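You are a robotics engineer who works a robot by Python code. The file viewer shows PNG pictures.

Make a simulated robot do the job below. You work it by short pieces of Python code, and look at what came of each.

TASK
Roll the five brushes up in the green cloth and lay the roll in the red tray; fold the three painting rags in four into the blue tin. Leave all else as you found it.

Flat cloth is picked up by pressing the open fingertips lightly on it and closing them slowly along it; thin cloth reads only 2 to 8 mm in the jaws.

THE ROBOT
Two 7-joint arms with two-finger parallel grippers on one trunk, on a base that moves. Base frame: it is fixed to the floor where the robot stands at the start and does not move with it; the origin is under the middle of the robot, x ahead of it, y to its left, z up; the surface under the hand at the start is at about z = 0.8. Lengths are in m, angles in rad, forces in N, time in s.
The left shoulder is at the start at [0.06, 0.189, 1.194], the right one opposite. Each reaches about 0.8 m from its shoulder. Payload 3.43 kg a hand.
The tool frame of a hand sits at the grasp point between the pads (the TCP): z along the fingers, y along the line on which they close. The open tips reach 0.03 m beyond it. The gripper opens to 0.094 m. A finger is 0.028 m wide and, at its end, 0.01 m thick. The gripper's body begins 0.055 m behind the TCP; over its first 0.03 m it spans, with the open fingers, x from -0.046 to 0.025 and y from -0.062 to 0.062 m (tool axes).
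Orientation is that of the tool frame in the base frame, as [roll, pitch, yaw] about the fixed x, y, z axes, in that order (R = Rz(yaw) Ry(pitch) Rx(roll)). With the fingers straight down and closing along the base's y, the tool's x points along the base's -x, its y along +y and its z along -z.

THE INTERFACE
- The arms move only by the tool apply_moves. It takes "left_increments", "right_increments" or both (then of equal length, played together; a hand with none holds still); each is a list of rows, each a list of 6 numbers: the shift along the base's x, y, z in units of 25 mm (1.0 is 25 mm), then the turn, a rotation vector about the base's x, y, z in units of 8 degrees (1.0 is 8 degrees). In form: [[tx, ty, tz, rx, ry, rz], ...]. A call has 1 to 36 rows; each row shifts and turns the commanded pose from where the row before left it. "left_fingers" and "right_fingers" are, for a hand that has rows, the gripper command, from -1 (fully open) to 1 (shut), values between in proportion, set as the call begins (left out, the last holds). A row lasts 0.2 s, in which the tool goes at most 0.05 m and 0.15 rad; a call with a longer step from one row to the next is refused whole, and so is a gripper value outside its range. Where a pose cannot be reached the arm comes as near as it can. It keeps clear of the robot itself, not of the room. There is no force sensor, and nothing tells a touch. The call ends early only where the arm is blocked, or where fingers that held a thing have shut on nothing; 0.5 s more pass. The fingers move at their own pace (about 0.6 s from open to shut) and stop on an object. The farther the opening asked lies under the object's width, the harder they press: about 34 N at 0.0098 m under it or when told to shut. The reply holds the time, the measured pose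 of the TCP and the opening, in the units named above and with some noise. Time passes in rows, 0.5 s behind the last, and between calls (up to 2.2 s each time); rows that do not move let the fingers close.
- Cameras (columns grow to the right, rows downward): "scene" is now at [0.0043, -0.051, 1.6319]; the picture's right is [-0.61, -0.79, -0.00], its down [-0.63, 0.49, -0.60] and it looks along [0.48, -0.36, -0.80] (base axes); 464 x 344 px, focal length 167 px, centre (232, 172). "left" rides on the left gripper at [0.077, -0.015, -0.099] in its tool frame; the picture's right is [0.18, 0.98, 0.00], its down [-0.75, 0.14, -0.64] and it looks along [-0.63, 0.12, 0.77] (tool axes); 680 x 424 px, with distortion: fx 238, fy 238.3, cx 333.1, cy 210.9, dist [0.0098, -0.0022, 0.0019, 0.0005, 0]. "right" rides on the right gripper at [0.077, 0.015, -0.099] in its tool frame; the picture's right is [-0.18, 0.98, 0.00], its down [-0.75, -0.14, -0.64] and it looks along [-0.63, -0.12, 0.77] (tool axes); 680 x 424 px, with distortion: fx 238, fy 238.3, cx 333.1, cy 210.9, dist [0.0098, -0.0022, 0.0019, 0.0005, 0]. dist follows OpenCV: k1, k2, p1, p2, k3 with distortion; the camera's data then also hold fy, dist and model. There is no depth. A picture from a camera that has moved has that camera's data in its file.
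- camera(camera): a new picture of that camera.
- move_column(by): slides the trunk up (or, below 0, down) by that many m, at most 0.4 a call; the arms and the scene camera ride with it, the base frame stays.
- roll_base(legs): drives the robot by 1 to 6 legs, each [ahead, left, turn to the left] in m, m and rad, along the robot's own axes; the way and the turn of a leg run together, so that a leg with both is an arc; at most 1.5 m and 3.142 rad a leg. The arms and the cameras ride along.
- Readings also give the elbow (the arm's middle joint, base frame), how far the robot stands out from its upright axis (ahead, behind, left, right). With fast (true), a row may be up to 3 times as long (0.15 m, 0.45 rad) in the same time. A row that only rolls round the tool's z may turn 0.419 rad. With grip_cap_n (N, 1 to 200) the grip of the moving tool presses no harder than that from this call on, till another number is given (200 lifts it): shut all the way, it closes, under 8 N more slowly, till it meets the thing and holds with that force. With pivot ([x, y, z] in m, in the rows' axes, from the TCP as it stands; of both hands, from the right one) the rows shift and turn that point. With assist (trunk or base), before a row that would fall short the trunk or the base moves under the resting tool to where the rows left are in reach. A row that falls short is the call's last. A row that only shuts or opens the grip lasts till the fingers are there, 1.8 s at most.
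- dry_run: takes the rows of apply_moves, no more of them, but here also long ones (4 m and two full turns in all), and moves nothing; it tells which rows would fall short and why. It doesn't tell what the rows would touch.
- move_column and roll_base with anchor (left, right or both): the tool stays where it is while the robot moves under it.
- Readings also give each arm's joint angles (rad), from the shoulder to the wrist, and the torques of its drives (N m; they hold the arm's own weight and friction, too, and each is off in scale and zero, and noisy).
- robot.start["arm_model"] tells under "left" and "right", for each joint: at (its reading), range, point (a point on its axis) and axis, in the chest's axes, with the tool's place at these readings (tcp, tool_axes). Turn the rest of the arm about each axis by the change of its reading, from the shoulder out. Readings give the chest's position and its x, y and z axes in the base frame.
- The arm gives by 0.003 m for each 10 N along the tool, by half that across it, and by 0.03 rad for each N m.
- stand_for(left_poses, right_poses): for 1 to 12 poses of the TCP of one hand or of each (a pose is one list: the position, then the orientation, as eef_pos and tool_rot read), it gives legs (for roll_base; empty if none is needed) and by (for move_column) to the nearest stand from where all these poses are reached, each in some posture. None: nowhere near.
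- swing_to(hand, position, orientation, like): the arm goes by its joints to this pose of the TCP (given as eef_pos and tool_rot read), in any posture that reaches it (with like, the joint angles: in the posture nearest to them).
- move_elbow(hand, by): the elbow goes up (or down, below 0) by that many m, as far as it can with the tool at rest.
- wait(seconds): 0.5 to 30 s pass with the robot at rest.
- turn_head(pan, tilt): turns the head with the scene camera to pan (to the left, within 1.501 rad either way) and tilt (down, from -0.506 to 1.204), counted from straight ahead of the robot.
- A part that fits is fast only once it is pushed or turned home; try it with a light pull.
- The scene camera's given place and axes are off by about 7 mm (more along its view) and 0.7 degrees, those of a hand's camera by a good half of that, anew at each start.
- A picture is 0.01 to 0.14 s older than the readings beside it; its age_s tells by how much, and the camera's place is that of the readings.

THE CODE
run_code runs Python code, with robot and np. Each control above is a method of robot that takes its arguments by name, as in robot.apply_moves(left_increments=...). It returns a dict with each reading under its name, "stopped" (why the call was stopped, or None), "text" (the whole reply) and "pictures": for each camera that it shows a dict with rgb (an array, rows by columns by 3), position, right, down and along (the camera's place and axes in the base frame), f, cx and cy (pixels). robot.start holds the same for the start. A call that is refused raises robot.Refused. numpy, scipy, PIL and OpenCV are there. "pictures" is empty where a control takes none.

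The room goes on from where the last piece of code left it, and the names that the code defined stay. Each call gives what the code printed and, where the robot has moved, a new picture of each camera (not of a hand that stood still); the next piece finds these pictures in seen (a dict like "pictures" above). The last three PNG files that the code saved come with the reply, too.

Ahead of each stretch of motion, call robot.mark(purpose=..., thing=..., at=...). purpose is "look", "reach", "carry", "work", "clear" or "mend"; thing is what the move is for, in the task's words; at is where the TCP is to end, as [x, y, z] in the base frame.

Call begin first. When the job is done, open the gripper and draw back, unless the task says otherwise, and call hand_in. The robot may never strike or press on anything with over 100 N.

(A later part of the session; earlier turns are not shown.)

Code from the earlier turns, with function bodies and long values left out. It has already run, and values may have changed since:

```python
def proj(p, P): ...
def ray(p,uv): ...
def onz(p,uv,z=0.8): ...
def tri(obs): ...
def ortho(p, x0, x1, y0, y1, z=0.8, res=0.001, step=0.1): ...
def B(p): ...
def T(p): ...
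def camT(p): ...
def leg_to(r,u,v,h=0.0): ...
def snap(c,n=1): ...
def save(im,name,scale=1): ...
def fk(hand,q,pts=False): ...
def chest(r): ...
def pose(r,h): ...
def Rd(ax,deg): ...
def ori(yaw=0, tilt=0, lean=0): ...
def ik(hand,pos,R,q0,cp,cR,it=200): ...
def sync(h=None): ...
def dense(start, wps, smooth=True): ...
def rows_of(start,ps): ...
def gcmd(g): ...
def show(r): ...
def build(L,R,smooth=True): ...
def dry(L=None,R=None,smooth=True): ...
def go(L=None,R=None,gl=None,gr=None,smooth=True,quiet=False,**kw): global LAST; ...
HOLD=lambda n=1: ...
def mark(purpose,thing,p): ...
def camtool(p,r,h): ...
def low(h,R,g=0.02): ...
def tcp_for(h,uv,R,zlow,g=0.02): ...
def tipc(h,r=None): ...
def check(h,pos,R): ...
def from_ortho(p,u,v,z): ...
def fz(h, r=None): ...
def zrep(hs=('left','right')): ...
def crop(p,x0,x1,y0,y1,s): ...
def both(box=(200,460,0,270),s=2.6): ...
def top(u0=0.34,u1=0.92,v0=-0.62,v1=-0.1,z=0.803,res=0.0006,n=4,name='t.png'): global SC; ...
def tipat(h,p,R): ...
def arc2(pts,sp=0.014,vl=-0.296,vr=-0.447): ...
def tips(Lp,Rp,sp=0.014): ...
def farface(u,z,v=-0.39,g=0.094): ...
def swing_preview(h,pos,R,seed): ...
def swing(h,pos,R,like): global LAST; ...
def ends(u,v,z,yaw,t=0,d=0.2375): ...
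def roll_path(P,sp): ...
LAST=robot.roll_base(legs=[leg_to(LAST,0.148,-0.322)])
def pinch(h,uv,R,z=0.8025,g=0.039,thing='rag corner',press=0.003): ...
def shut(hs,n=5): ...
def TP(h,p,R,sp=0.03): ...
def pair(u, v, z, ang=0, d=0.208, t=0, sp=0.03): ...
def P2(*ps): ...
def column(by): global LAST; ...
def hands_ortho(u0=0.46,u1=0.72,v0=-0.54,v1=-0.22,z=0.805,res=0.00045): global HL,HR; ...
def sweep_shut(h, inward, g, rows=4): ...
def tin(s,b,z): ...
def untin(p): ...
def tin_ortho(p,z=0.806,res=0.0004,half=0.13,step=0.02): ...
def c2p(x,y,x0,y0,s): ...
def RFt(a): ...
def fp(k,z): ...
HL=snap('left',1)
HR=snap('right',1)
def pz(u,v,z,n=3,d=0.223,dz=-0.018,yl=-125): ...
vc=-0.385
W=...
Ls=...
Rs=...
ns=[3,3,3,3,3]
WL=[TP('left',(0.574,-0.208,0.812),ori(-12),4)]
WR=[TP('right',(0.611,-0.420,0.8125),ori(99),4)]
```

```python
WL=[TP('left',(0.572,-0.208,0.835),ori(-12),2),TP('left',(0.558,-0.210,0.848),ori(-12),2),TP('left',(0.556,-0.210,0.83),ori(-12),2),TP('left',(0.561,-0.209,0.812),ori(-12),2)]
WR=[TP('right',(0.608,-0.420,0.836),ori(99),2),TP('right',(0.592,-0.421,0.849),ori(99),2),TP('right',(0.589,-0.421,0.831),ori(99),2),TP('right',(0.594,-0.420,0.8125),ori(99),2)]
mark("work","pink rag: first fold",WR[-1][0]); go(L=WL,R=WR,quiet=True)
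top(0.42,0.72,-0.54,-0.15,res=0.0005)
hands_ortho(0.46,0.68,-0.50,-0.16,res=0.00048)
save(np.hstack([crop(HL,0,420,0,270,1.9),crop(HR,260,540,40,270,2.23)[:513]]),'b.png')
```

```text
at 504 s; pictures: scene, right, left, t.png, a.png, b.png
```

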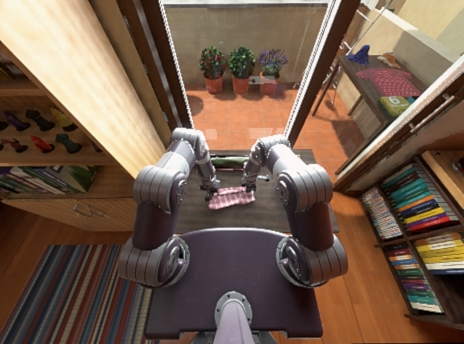

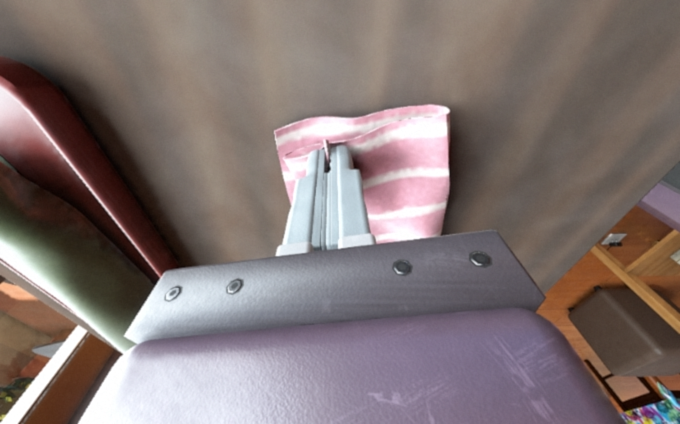

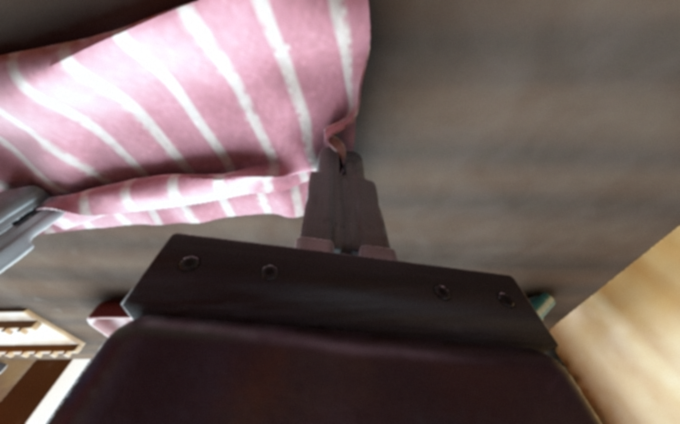

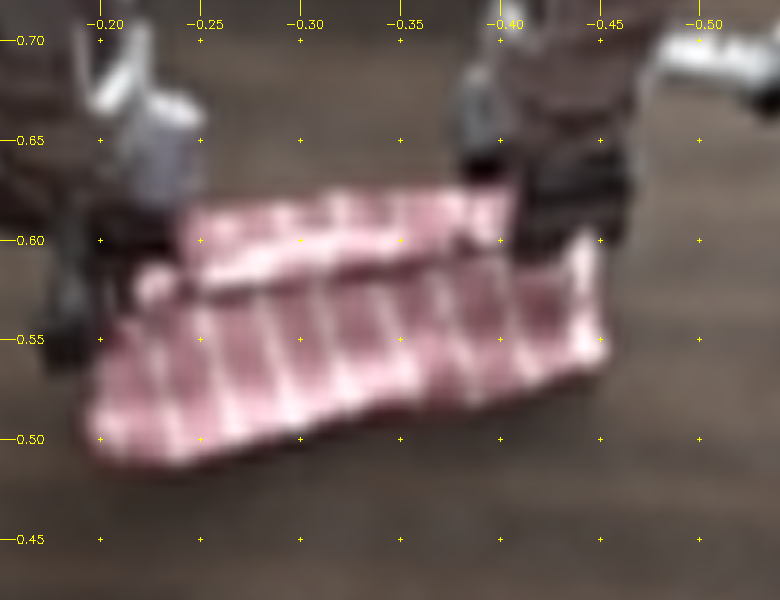

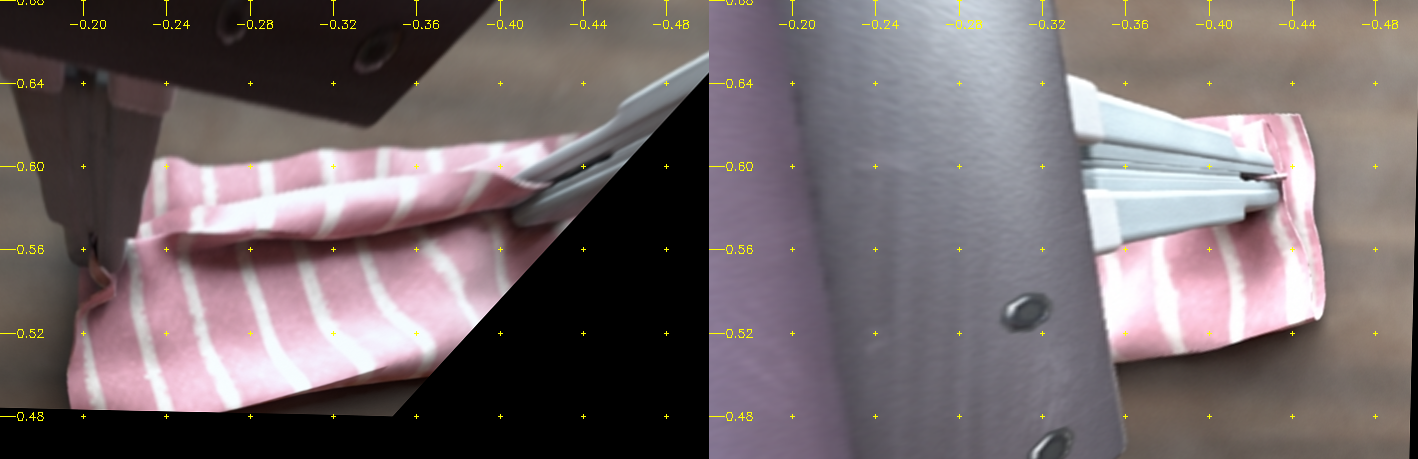

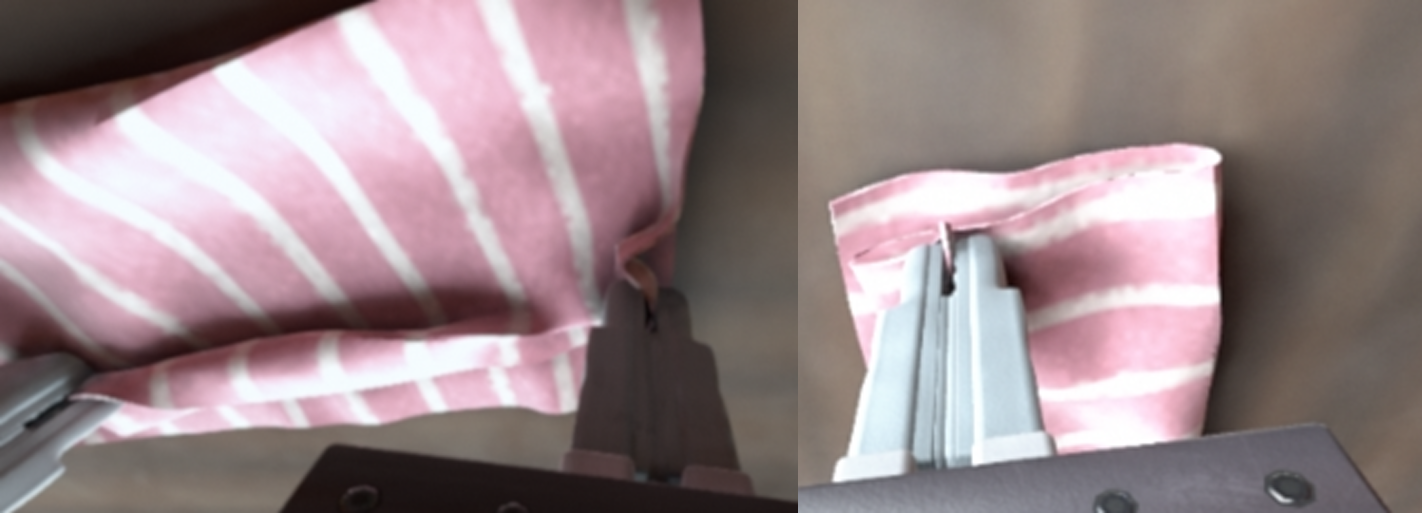

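```python
def pr_(k,z,n,sh=0.0,yl=-25,ang=9.0,base=(0.5775,-0.3145),d=0.216):
    eu=np.array([np.cos(np.radians(ang)),np.sin(np.radians(ang))]); ev=np.array([-eu[1],eu[0]])
    c=np.array(base)+k*eu+sh*ev
    l=c+ev*d/2; r=c-ev*d/2
    return TP('left',(l[0],l[1],z-0.001),ori(yl),n),TP('right',(r[0],r[1],z),ori(90+ang),n)
W=P2(pr_(-0.005,0.85,2,yl=-20),pr_(-0.05,0.89,3,yl=-35),pr_(-0.12,0.885,3,yl=-45),pr_(-0.185,0.845,4,yl=-45))
dry(**W); mark("mend","pink rag: refold",W['R'][-1][0]); go(**W)
top(0.36,0.70,-0.54,-0.15,res=0.0005)
hands_ortho(0.36,0.68,-0.50,-0.16,res=0.0005)
```

```text
13 every row is in reach
t=506.8 stop=None
 left p=[ 0.3809 -0.2407  0.8711] err=[-0.4  0.4  1.1] rot_err=0.007 gap=0.0018 q=[-0.55  0.72  0.83  1.95  0.02 -0.36 -0.24]
 right p=[ 0.4091 -0.446   0.8742] err=[-2.4 -1.3  0.9] rot_err=0.005 gap=0.0018 q=[-0.33  0.44  1.2   1.67  0.   -0.17 -1.41]
at 507 s; pictures: scene, right, left, t.png, a.png
```

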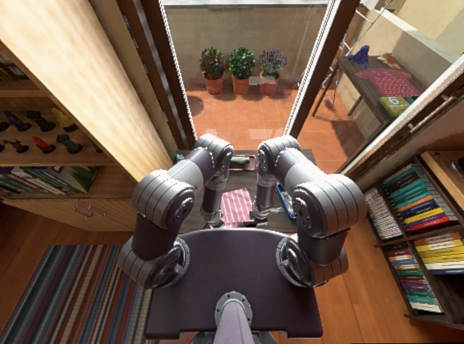

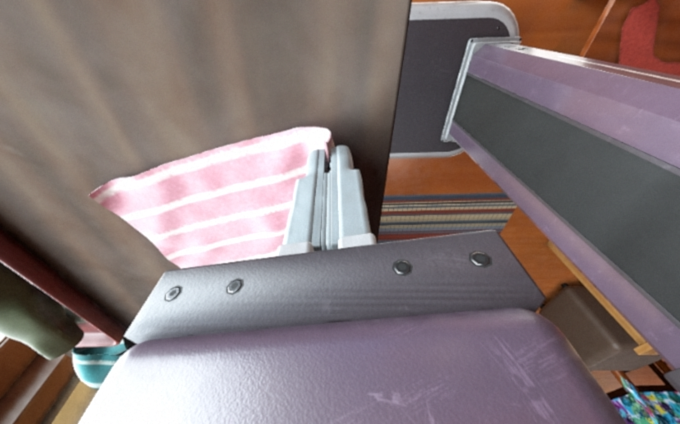

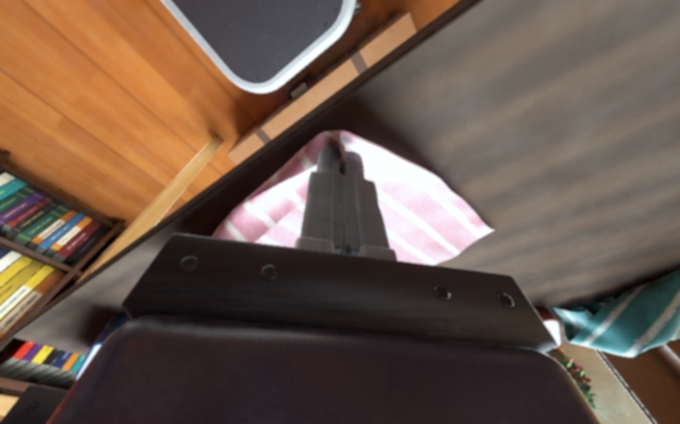

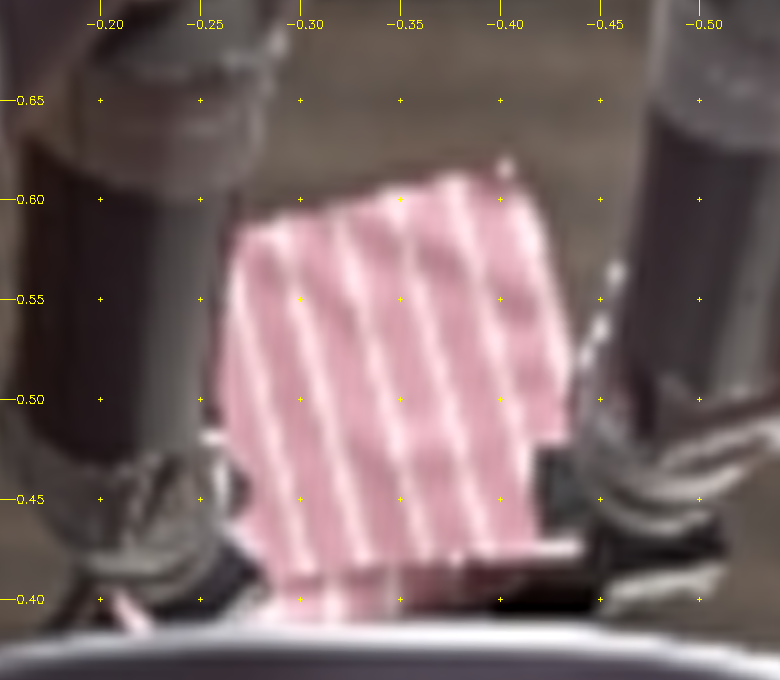

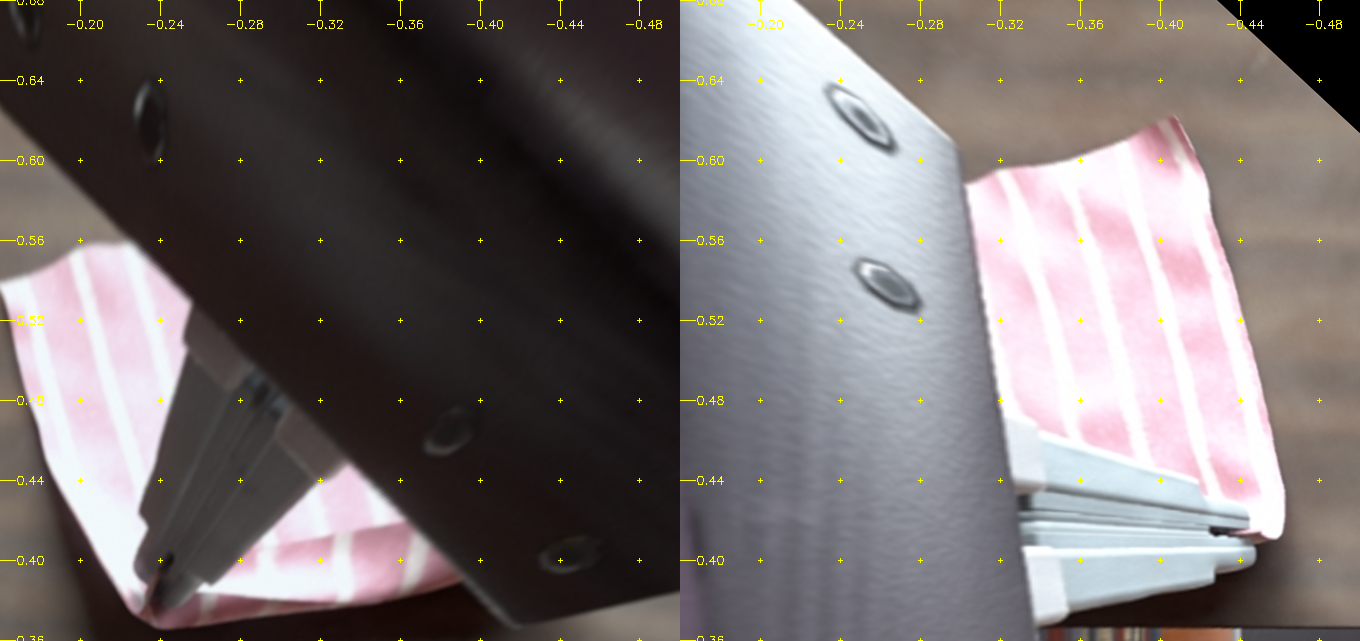

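```python
l0_=np.array([0.376,-0.237]); r0_=np.array([0.411,-0.450]); l1_=np.array([0.511,-0.176]); r1_=np.array([0.592,-0.380])
def fw(f,z,n): 
    l=l0_+f*(l1_-l0_); r=r0_+f*(r1_-r0_)
    return TP('left',(l[0],l[1],z-0.002-0.012*np.sin(np.pi*f)),ori(-45+42*f),n),TP('right',(r[0],r[1],z),ori(99+7*f),n)
W=P2(fw(0.15,0.868,2),fw(0.4,0.884,3),fw(0.65,0.872,3),fw(0.87,0.842,3))
dry(**W); mark("work","pink rag: first fold",W['R'][-1][0]); go(**W)
top(0.36,0.70,-0.50,-0.10,res=0.0005)
hands_ortho(0.40,0.66,-0.47,-0.13,res=0.0005)
```

```text
12 every row is in reach
t=509.7 stop=None
 left p=[ 0.4975 -0.1853  0.8623] err=[-1.3  0.1  1.1] rot_err=0.006 gap=0.0018 q=[-0.17  0.81  0.67  1.72  0.02 -0.06  0.01]
 right p=[ 0.5648 -0.3849  0.8712] err=[-2.9 -1.   0.9] rot_err=0.005 gap=0.0018 q=[-0.35  0.77  0.83  1.26  0.    0.28 -1.49]
at 510 s; pictures: scene, right, left, t.png, a.png
```

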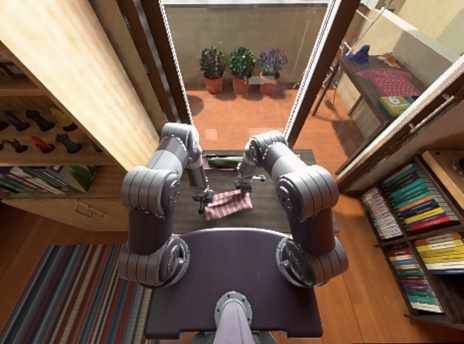

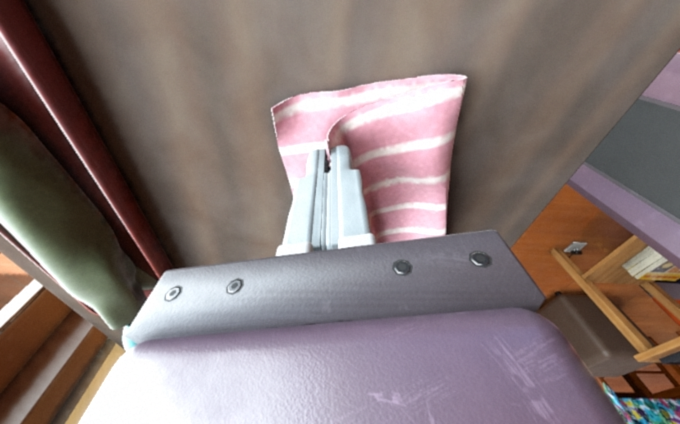

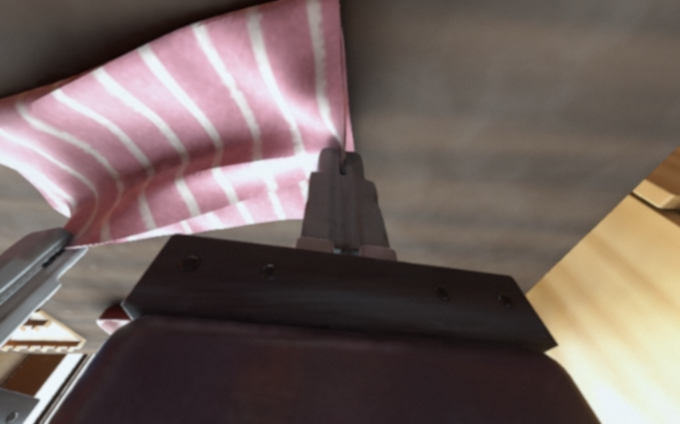

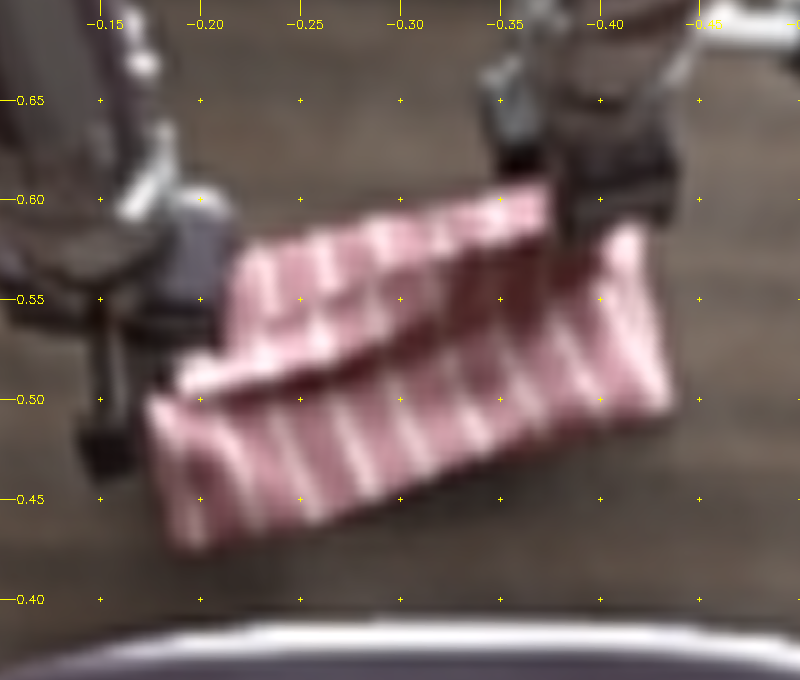

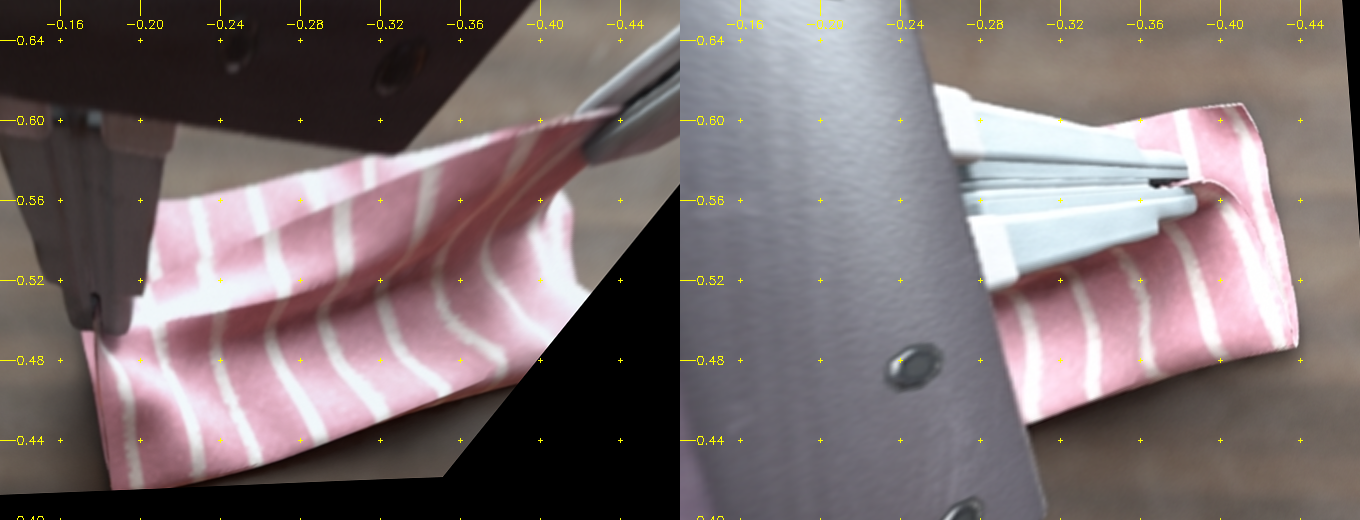

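```python
WL=[TP('left',(0.507,-0.178,0.82),ori(0),2),TP('left',(0.510,-0.176,0.809),ori(2),2)]
WR=[TP('right',(0.582,-0.380,0.823),ori(105),2),TP('right',(0.587,-0.378,0.8105),ori(105),2)]
mark("work","pink rag: first fold",WR[-1][0]); go(L=WL,R=WR,quiet=True)
HL=snap('left',2); HR=snap('right',2); a0=np.hstack([crop(HL,200,460,40,260,2.6),crop(HR,260,520,40,260,2.6)])
mark("clear","pink rag: let go of the first fold",WR[-1][0])
WL=[TP('left',(0.5085,-0.166,0.810),ori(2),2)]; WR=[TP('right',(0.595,-0.376,0.8115),ori(105),2)]
go(L=WL,R=WR,gl=0.028,gr=0.028,quiet=True)
hands_ortho(0.40,0.66,-0.47,-0.13,res=0.0005)
save(np.vstack([a0,np.hstack([crop(HL,200,460,40,260,2.6),crop(HR,260,520,40,260,2.6)])]),'b.png')
```

```text
at 512 s; pictures: scene, right, left, a.png, b.png
```

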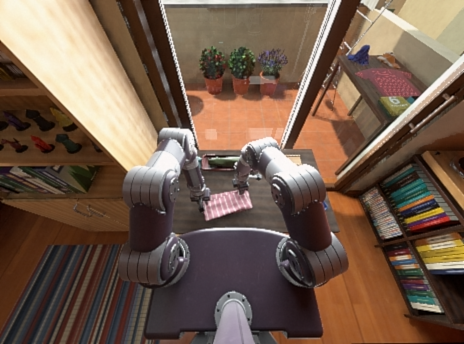

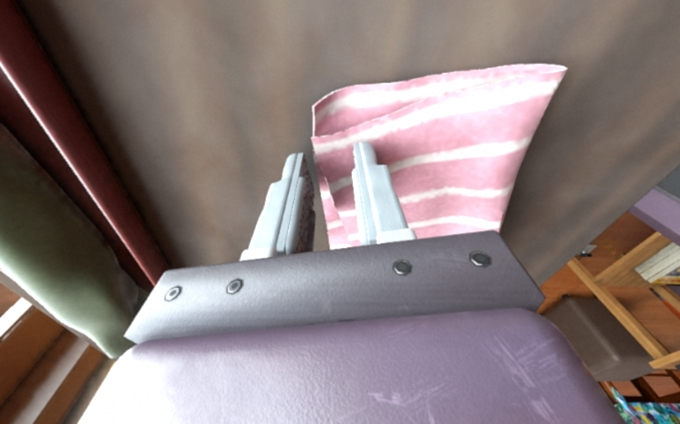

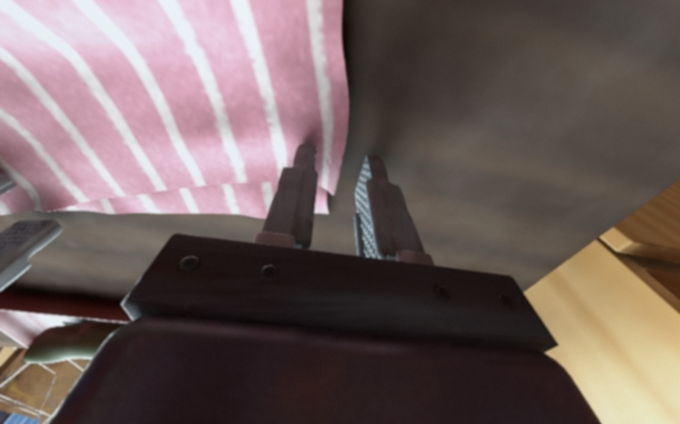

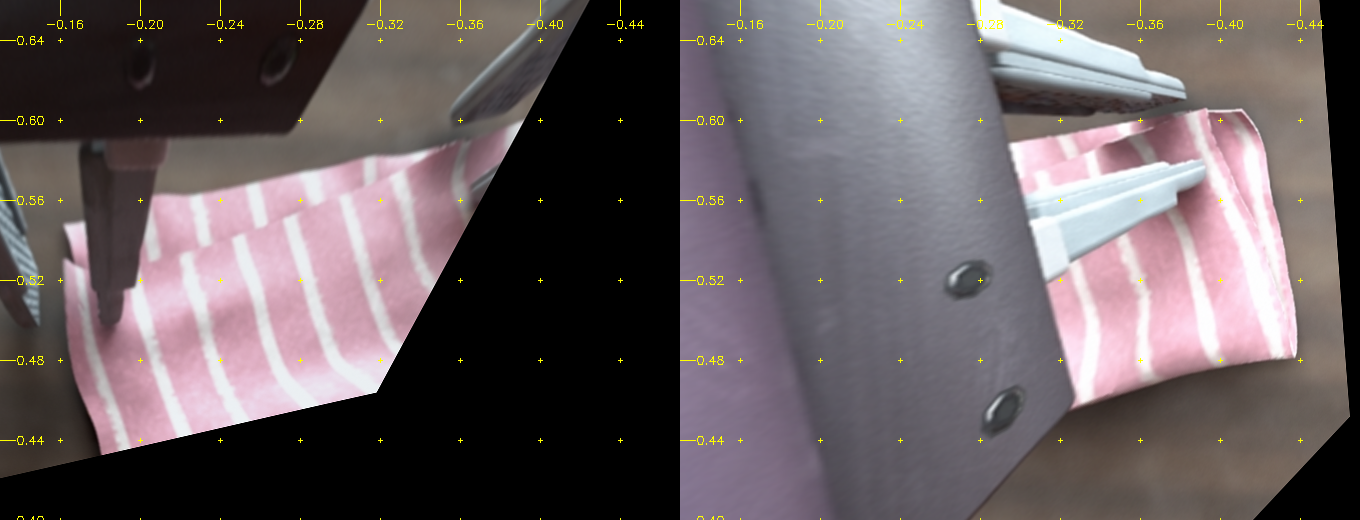

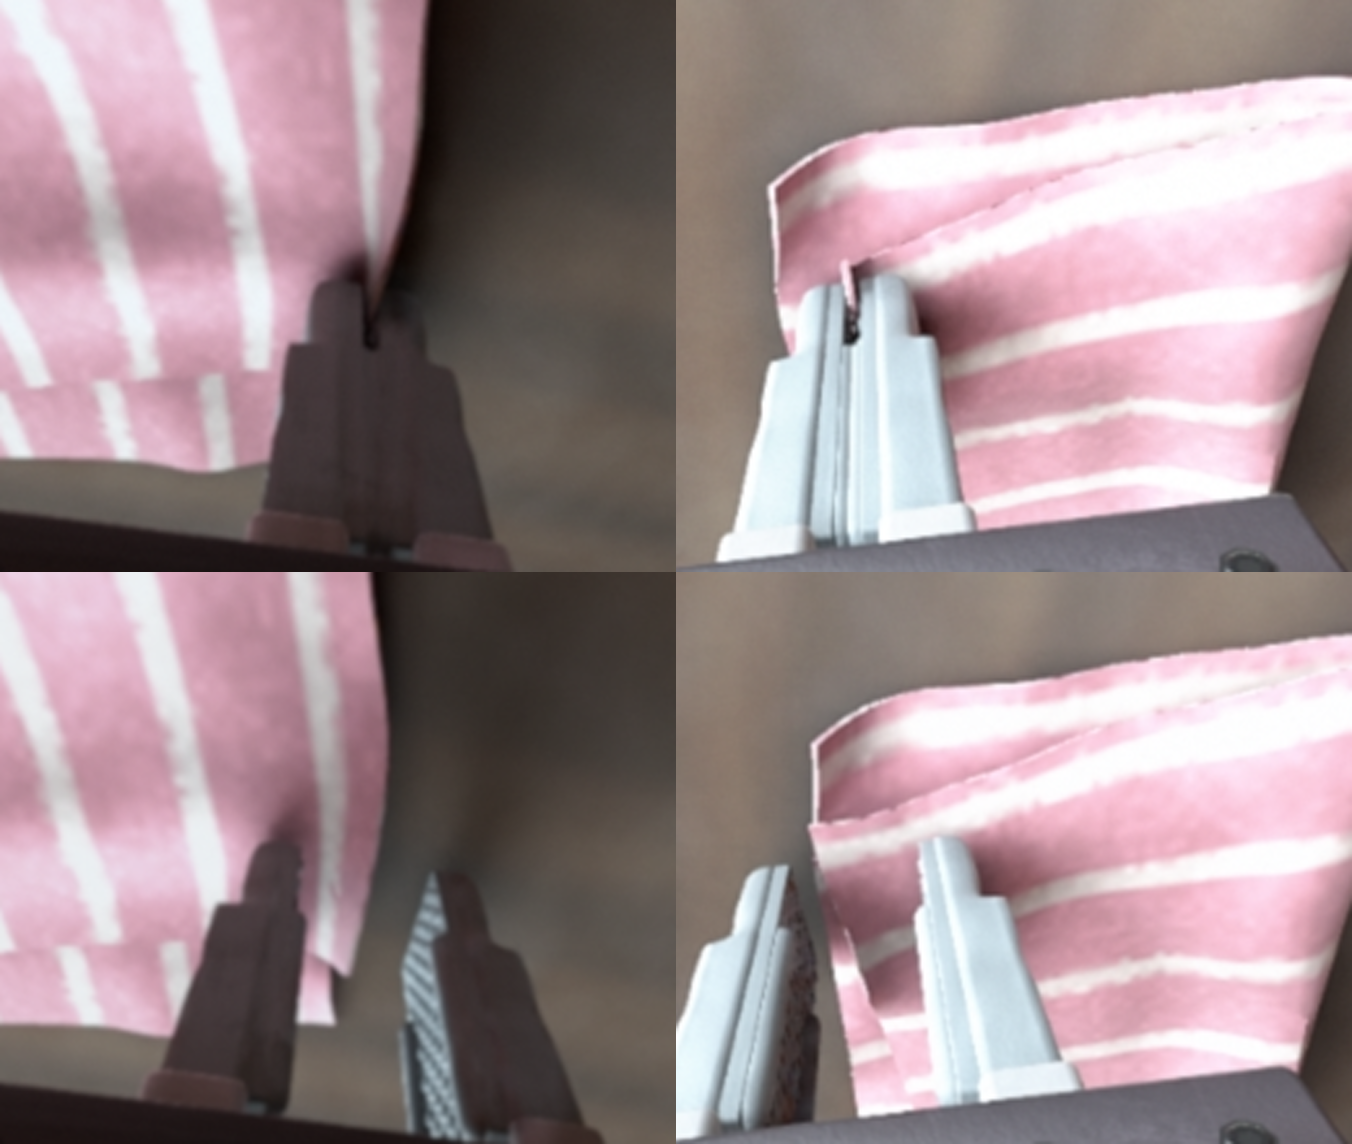

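```python
ql=tipc('left'); qr=tipc('right')
RE=ori(12)
WR=[TP('right',(qr[0]+0.002,qr[1],0.823),ori(105),1),TP('right',(0.58,-0.38,0.85),ori(76),4),TP('right',(0.545,-0.385,0.848),RE,9)]
WL=[TP('left',(ql[0],ql[1],0.823),ori(2),1),TP('left',(0.53,-0.17,0.86),ori(-28),4),TP('left',(0.625,-0.20,0.865),ori(-105),10)]
dry(L=WL,R=WR); mark("reach","pink rag: short end",WR[-1][0])
go(L=WL,R=WR,gl=0.034,gr=0.034)
HR=snap('right',3); HL=snap('left',2); save(np.vstack([crop(HR,180,680,0,260,2.2),crop(HL,0,500,0,260,2.2)]),'b.png'); save(ortho(HR,0.45,0.63,-0.47,-0.25,z=0.806,res=0.00025,step=0.02),'c.png')
```

```text
16 every row is in reach
t=515.6 stop=None
 left p=[ 0.6217 -0.2045  0.8919] err=[-1.2  0.7  0.9] rot_err=0.005 gap=0.0338 q=[-0.16  1.01  0.3   1.5  -0.01  0.33 -1.66]
 right p=[ 0.5478 -0.386   0.8777] err=[-2.5 -1.5  1.4] rot_err=0.002 gap=0.0338 q=[-0.36  0.71  0.85  1.33  0.    0.25  0.15]
at 516 s; pictures: scene, right, left, b.png, c.png
```

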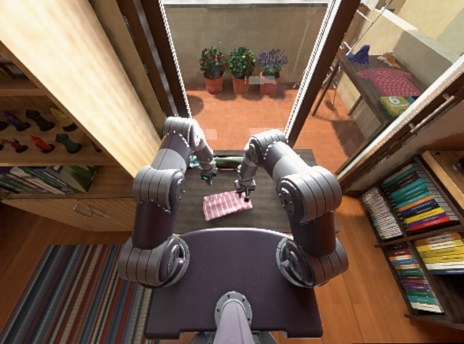

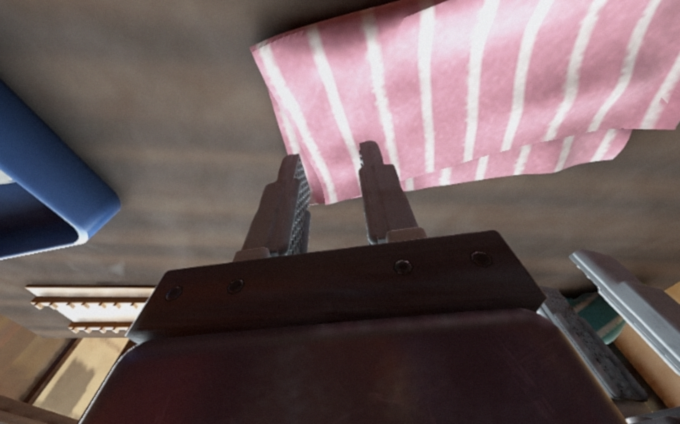

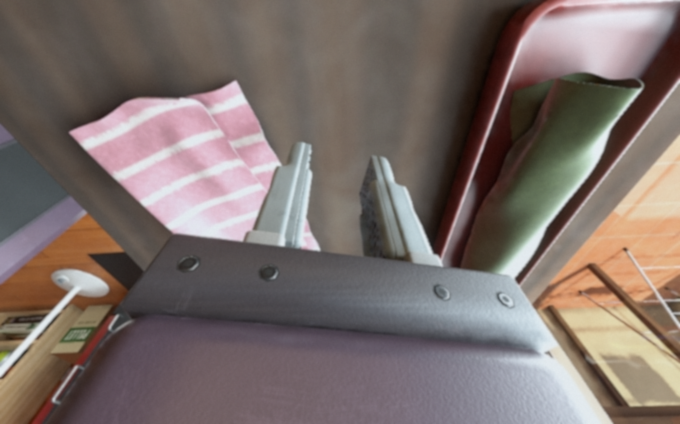

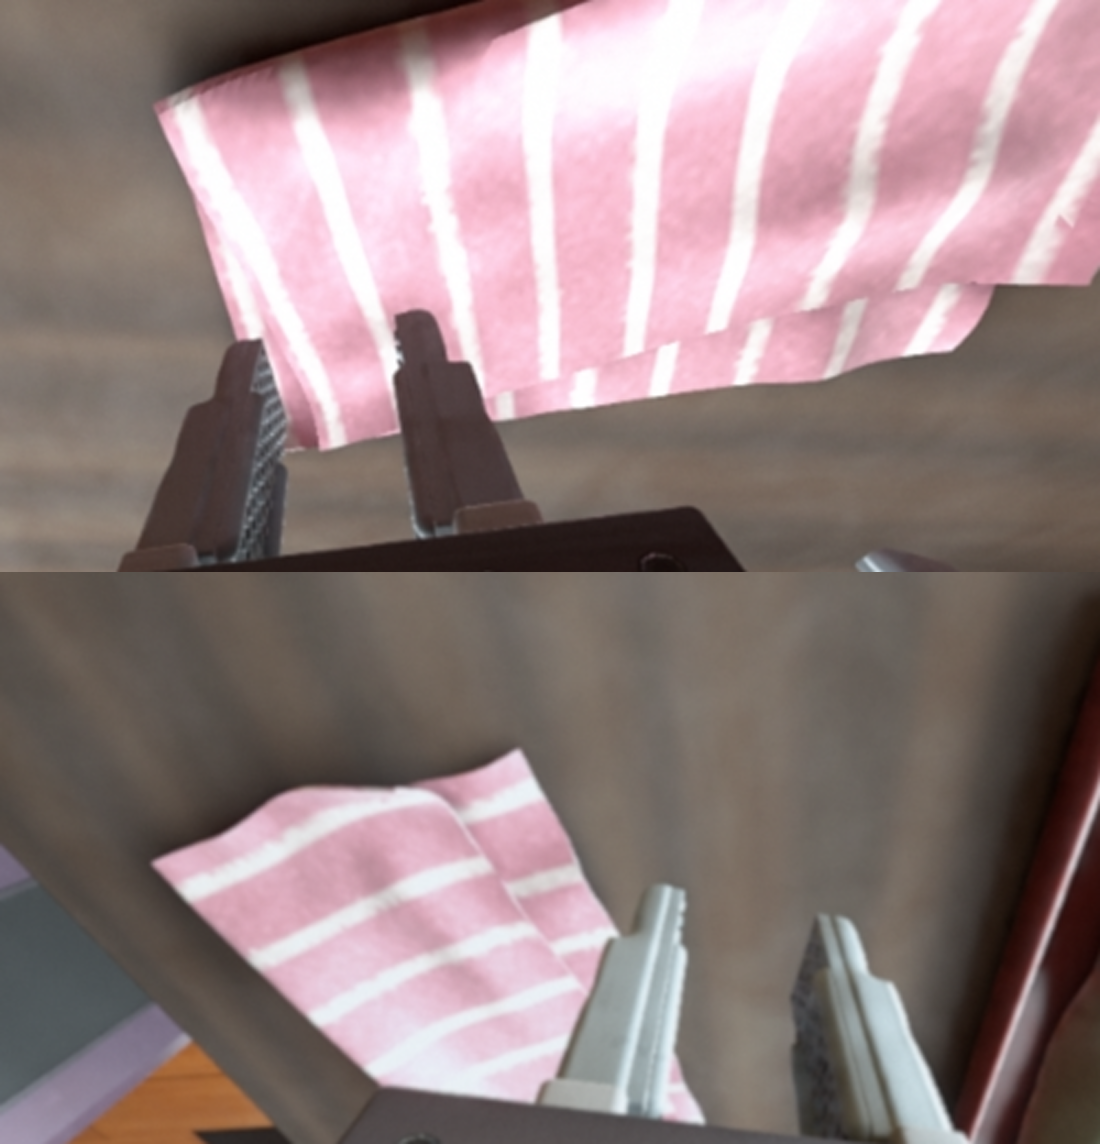

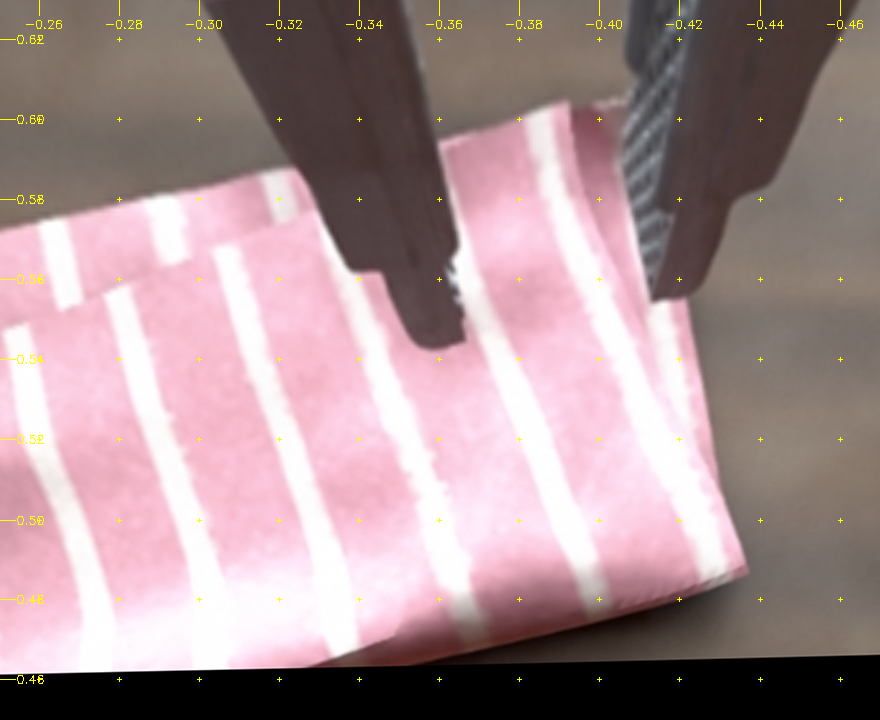

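```python
RE=Rd('z',12)@ori(0,0,1.3); inw=np.array([-0.208,0.978])
c=np.array([0.549,-0.4225])+(0.009+0.032)*inw+np.array([0.0025,0.0015])
p=tcp_for('right',c,RE,0.8012,0.064)
mark("reach","pink rag: short end",p)
go(R=[(p+[0,0,0.02],RE,2),(p+[0,0,0.008],RE,2)],gr=0.064,quiet=True); print(tipc('right'),c,LAST['right_finger_gap'])
HR=snap('right',3); save(crop(HR,220,440,60,240,4.5),'b.png'); save(ortho(HR,0.49,0.61,-0.445,-0.325,z=0.806,res=0.00015,step=0.01),'c.png')
```

```text
[ 0.54026027 -0.3824093   0.81112559] [ 0.542972 -0.380902] 0.0641
at 517 s; pictures: scene, right, b.png, c.png
```

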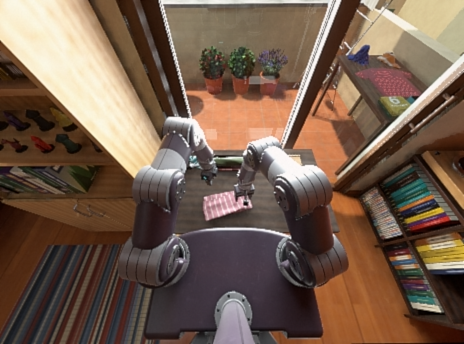

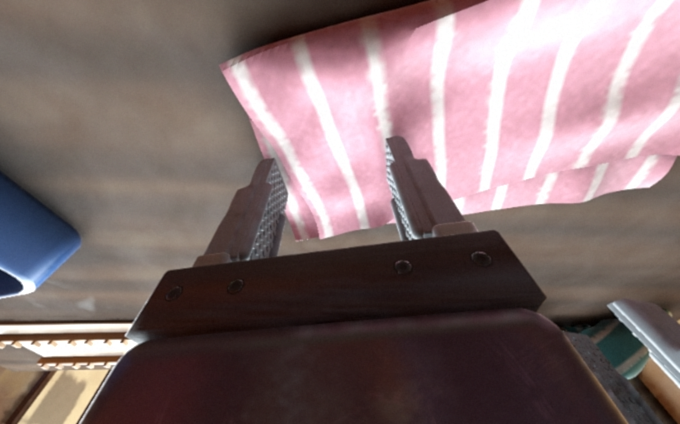

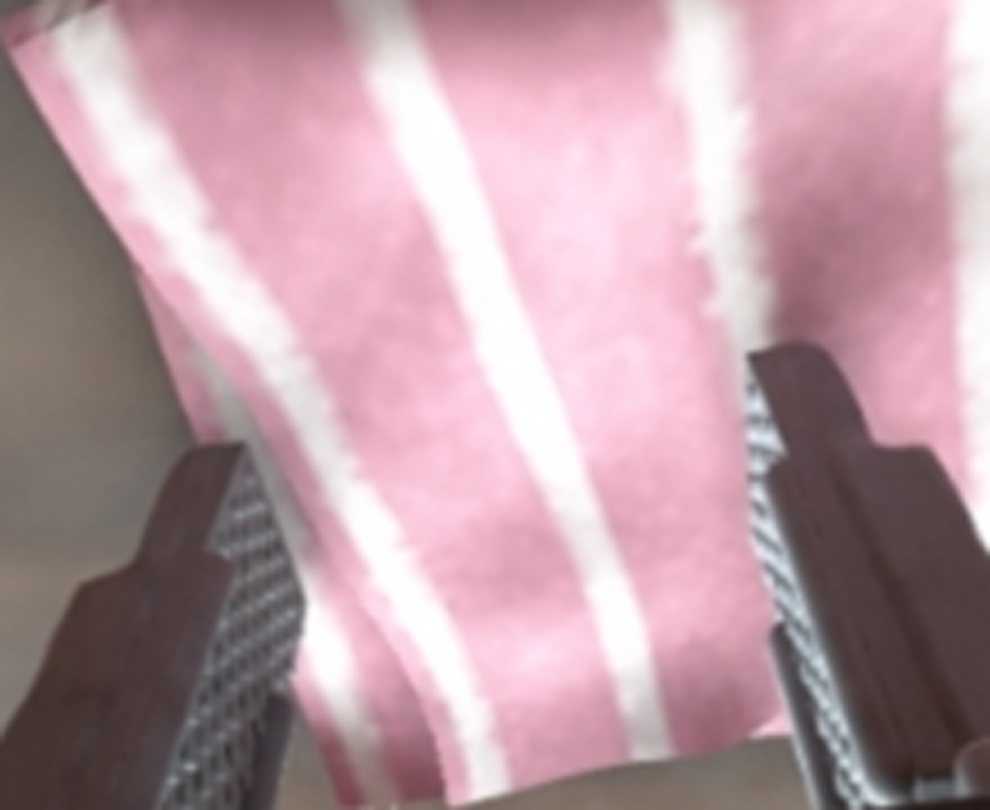

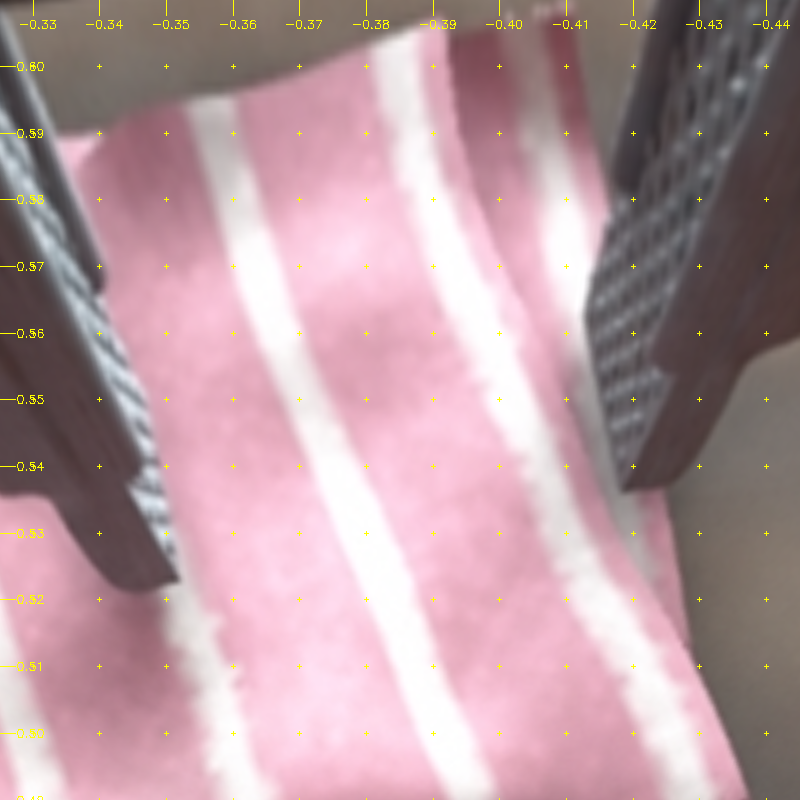

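```python
p=p+np.r_[inw*0.0022,0]
go(R=[(p+[0,0,0.003],RE,1),(p,RE,1)],quiet=True); zrep(['right']); print(tipc('right'))
HR=snap('right',2); a0=crop(HR,220,440,30,250,3.2)
pp=p+np.r_[inw*0.014,0]
go(R=[(pp,None,4)]+HOLD(1),gr=0.034,grip_cap_n=7.5,smooth=False,quiet=True); print('gap',LAST['right_finger_gap']); zrep(['right'])
HR=snap('right',2); save(np.hstack([a0,crop(HR,220,440,30,250,3.2)]),'b.png'); top(0.42,0.66,-0.48,-0.14,res=0.0004)
```

```text
right low cmd 0.8017 meas 0.8055 (array([-0.36, -0.24, -0.09]), array([-10.56,  -5.79,  -1.53]))
[ 0.54032049 -0.38044039  0.80582345]
gap 0.0446
right low cmd 0.8017 meas 0.8056 (array([-0.36, -0.24, -0.09]), array([-9.79, -5.54, -1.99]))
at 519 s; pictures: scene, right, b.png, t.png
```

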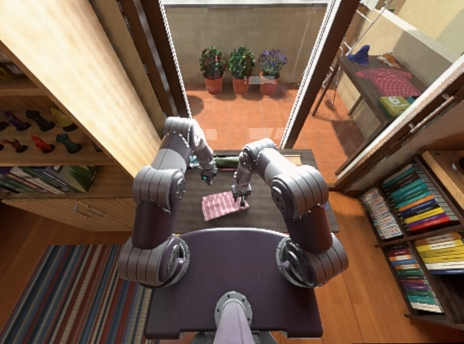

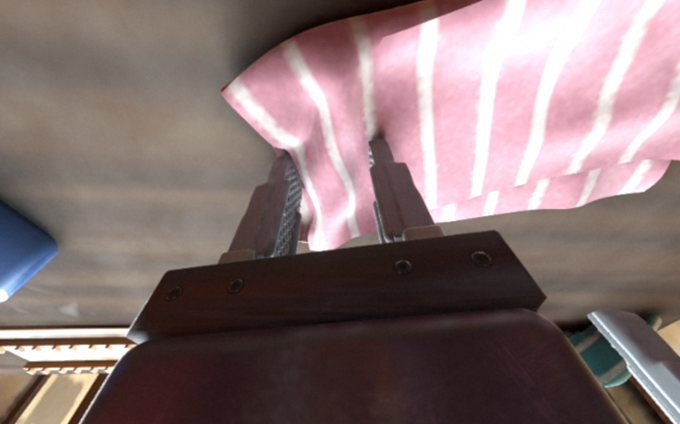

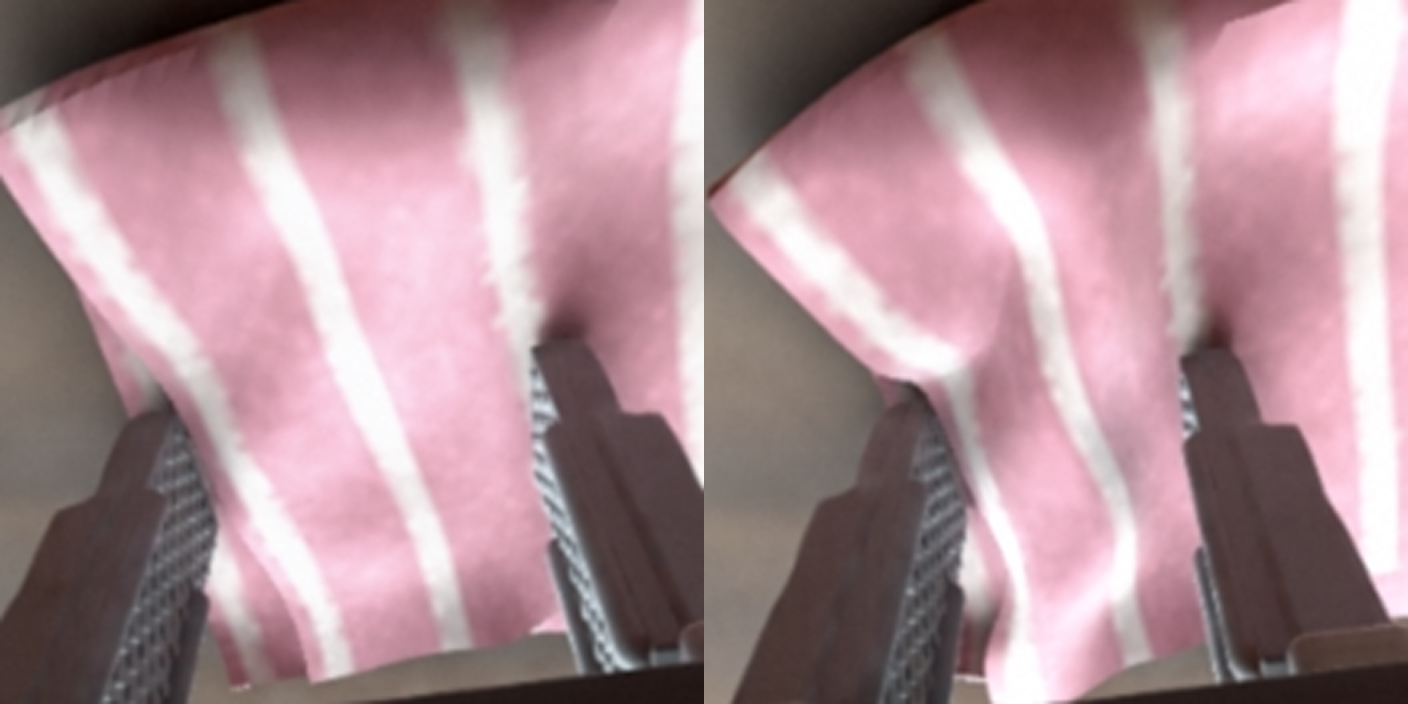

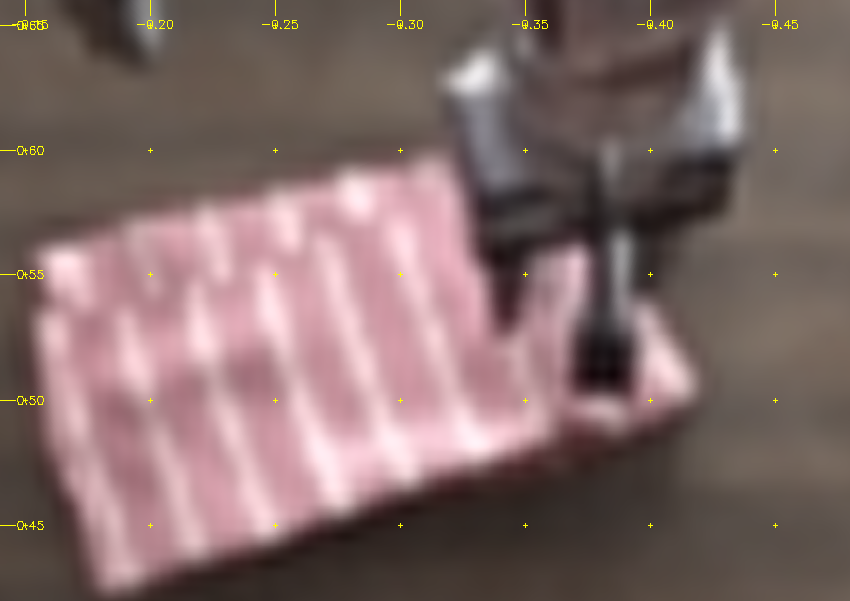

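```python
pp=p+np.r_[inw*0.026,0]
go(R=[(pp,None,9)]+HOLD(1),gr=0.0,grip_cap_n=7.5,smooth=False,quiet=True); print('gap',LAST['right_finger_gap']); zrep(['right'])
HR=snap('right',2); save(crop(HR,220,440,30,250,4),'b.png')
```

```text
gap 0.013
right low cmd 0.8017 meas 0.8056 (array([-0.37, -0.25, -0.09]), array([-10.75,  -5.72,  -1.14]))
at 522 s; pictures: scene, right, b.png
```

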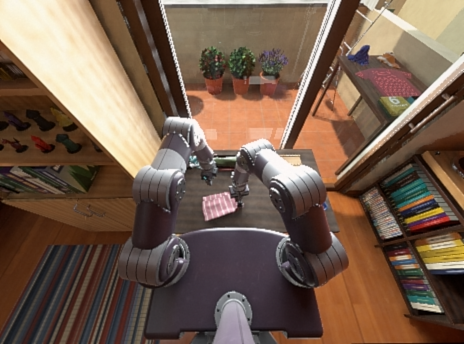

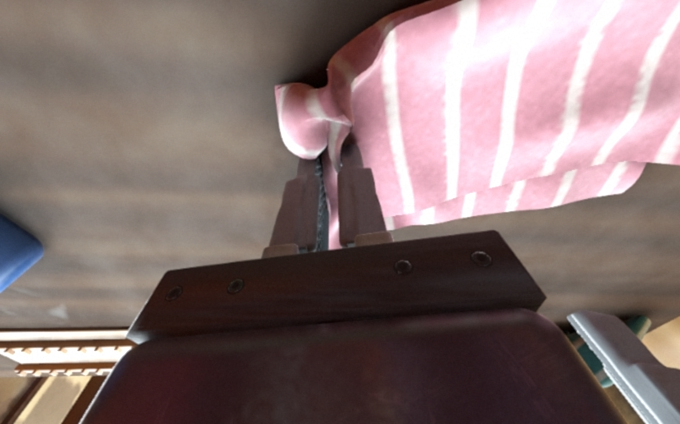

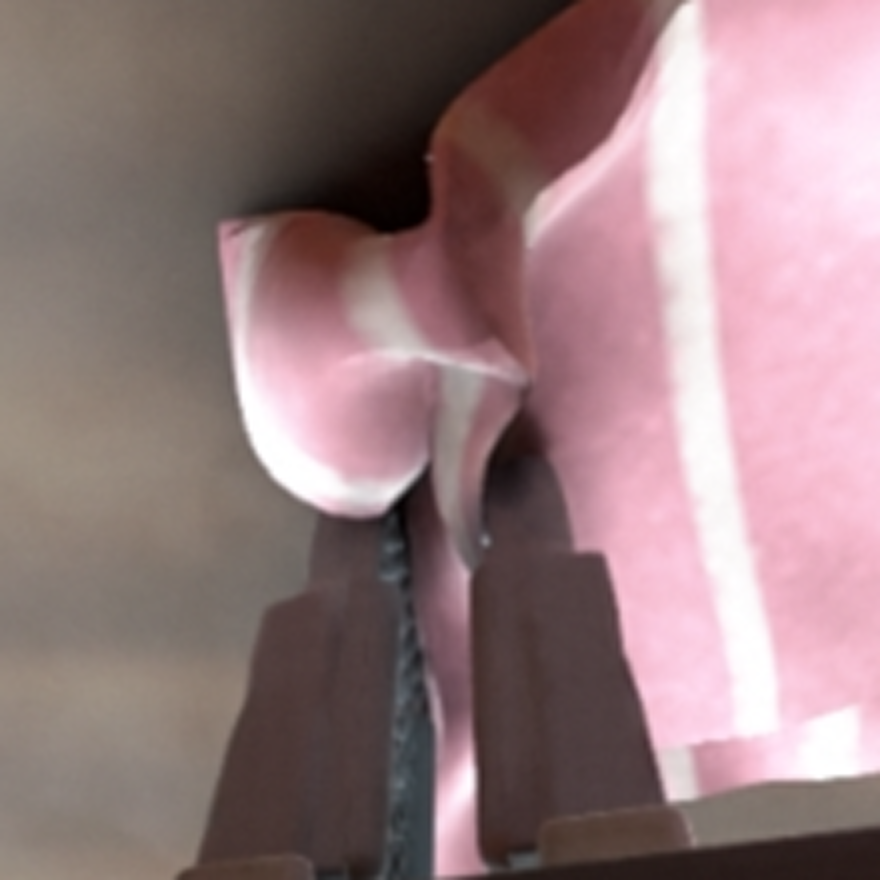

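```python
go(R=HOLD(3),gr=0.0,grip_cap_n=7.5,quiet=True); print('gap',LAST['right_finger_gap'])
go(R=HOLD(1),gr=0.0,grip_cap_n=34,quiet=True); print('gap',LAST['right_finger_gap']); zrep(['right'])
HR=snap('right',3); save(crop(HR,250,400,60,260,5.5),'b.png')
```

```text
gap 0.013
gap 0.0054
right low cmd 0.8017 meas 0.8056 (array([-0.37, -0.25, -0.09]), array([-10.21,  -5.99,  -1.5 ]))
at 523 s; pictures: scene, right, b.png
```

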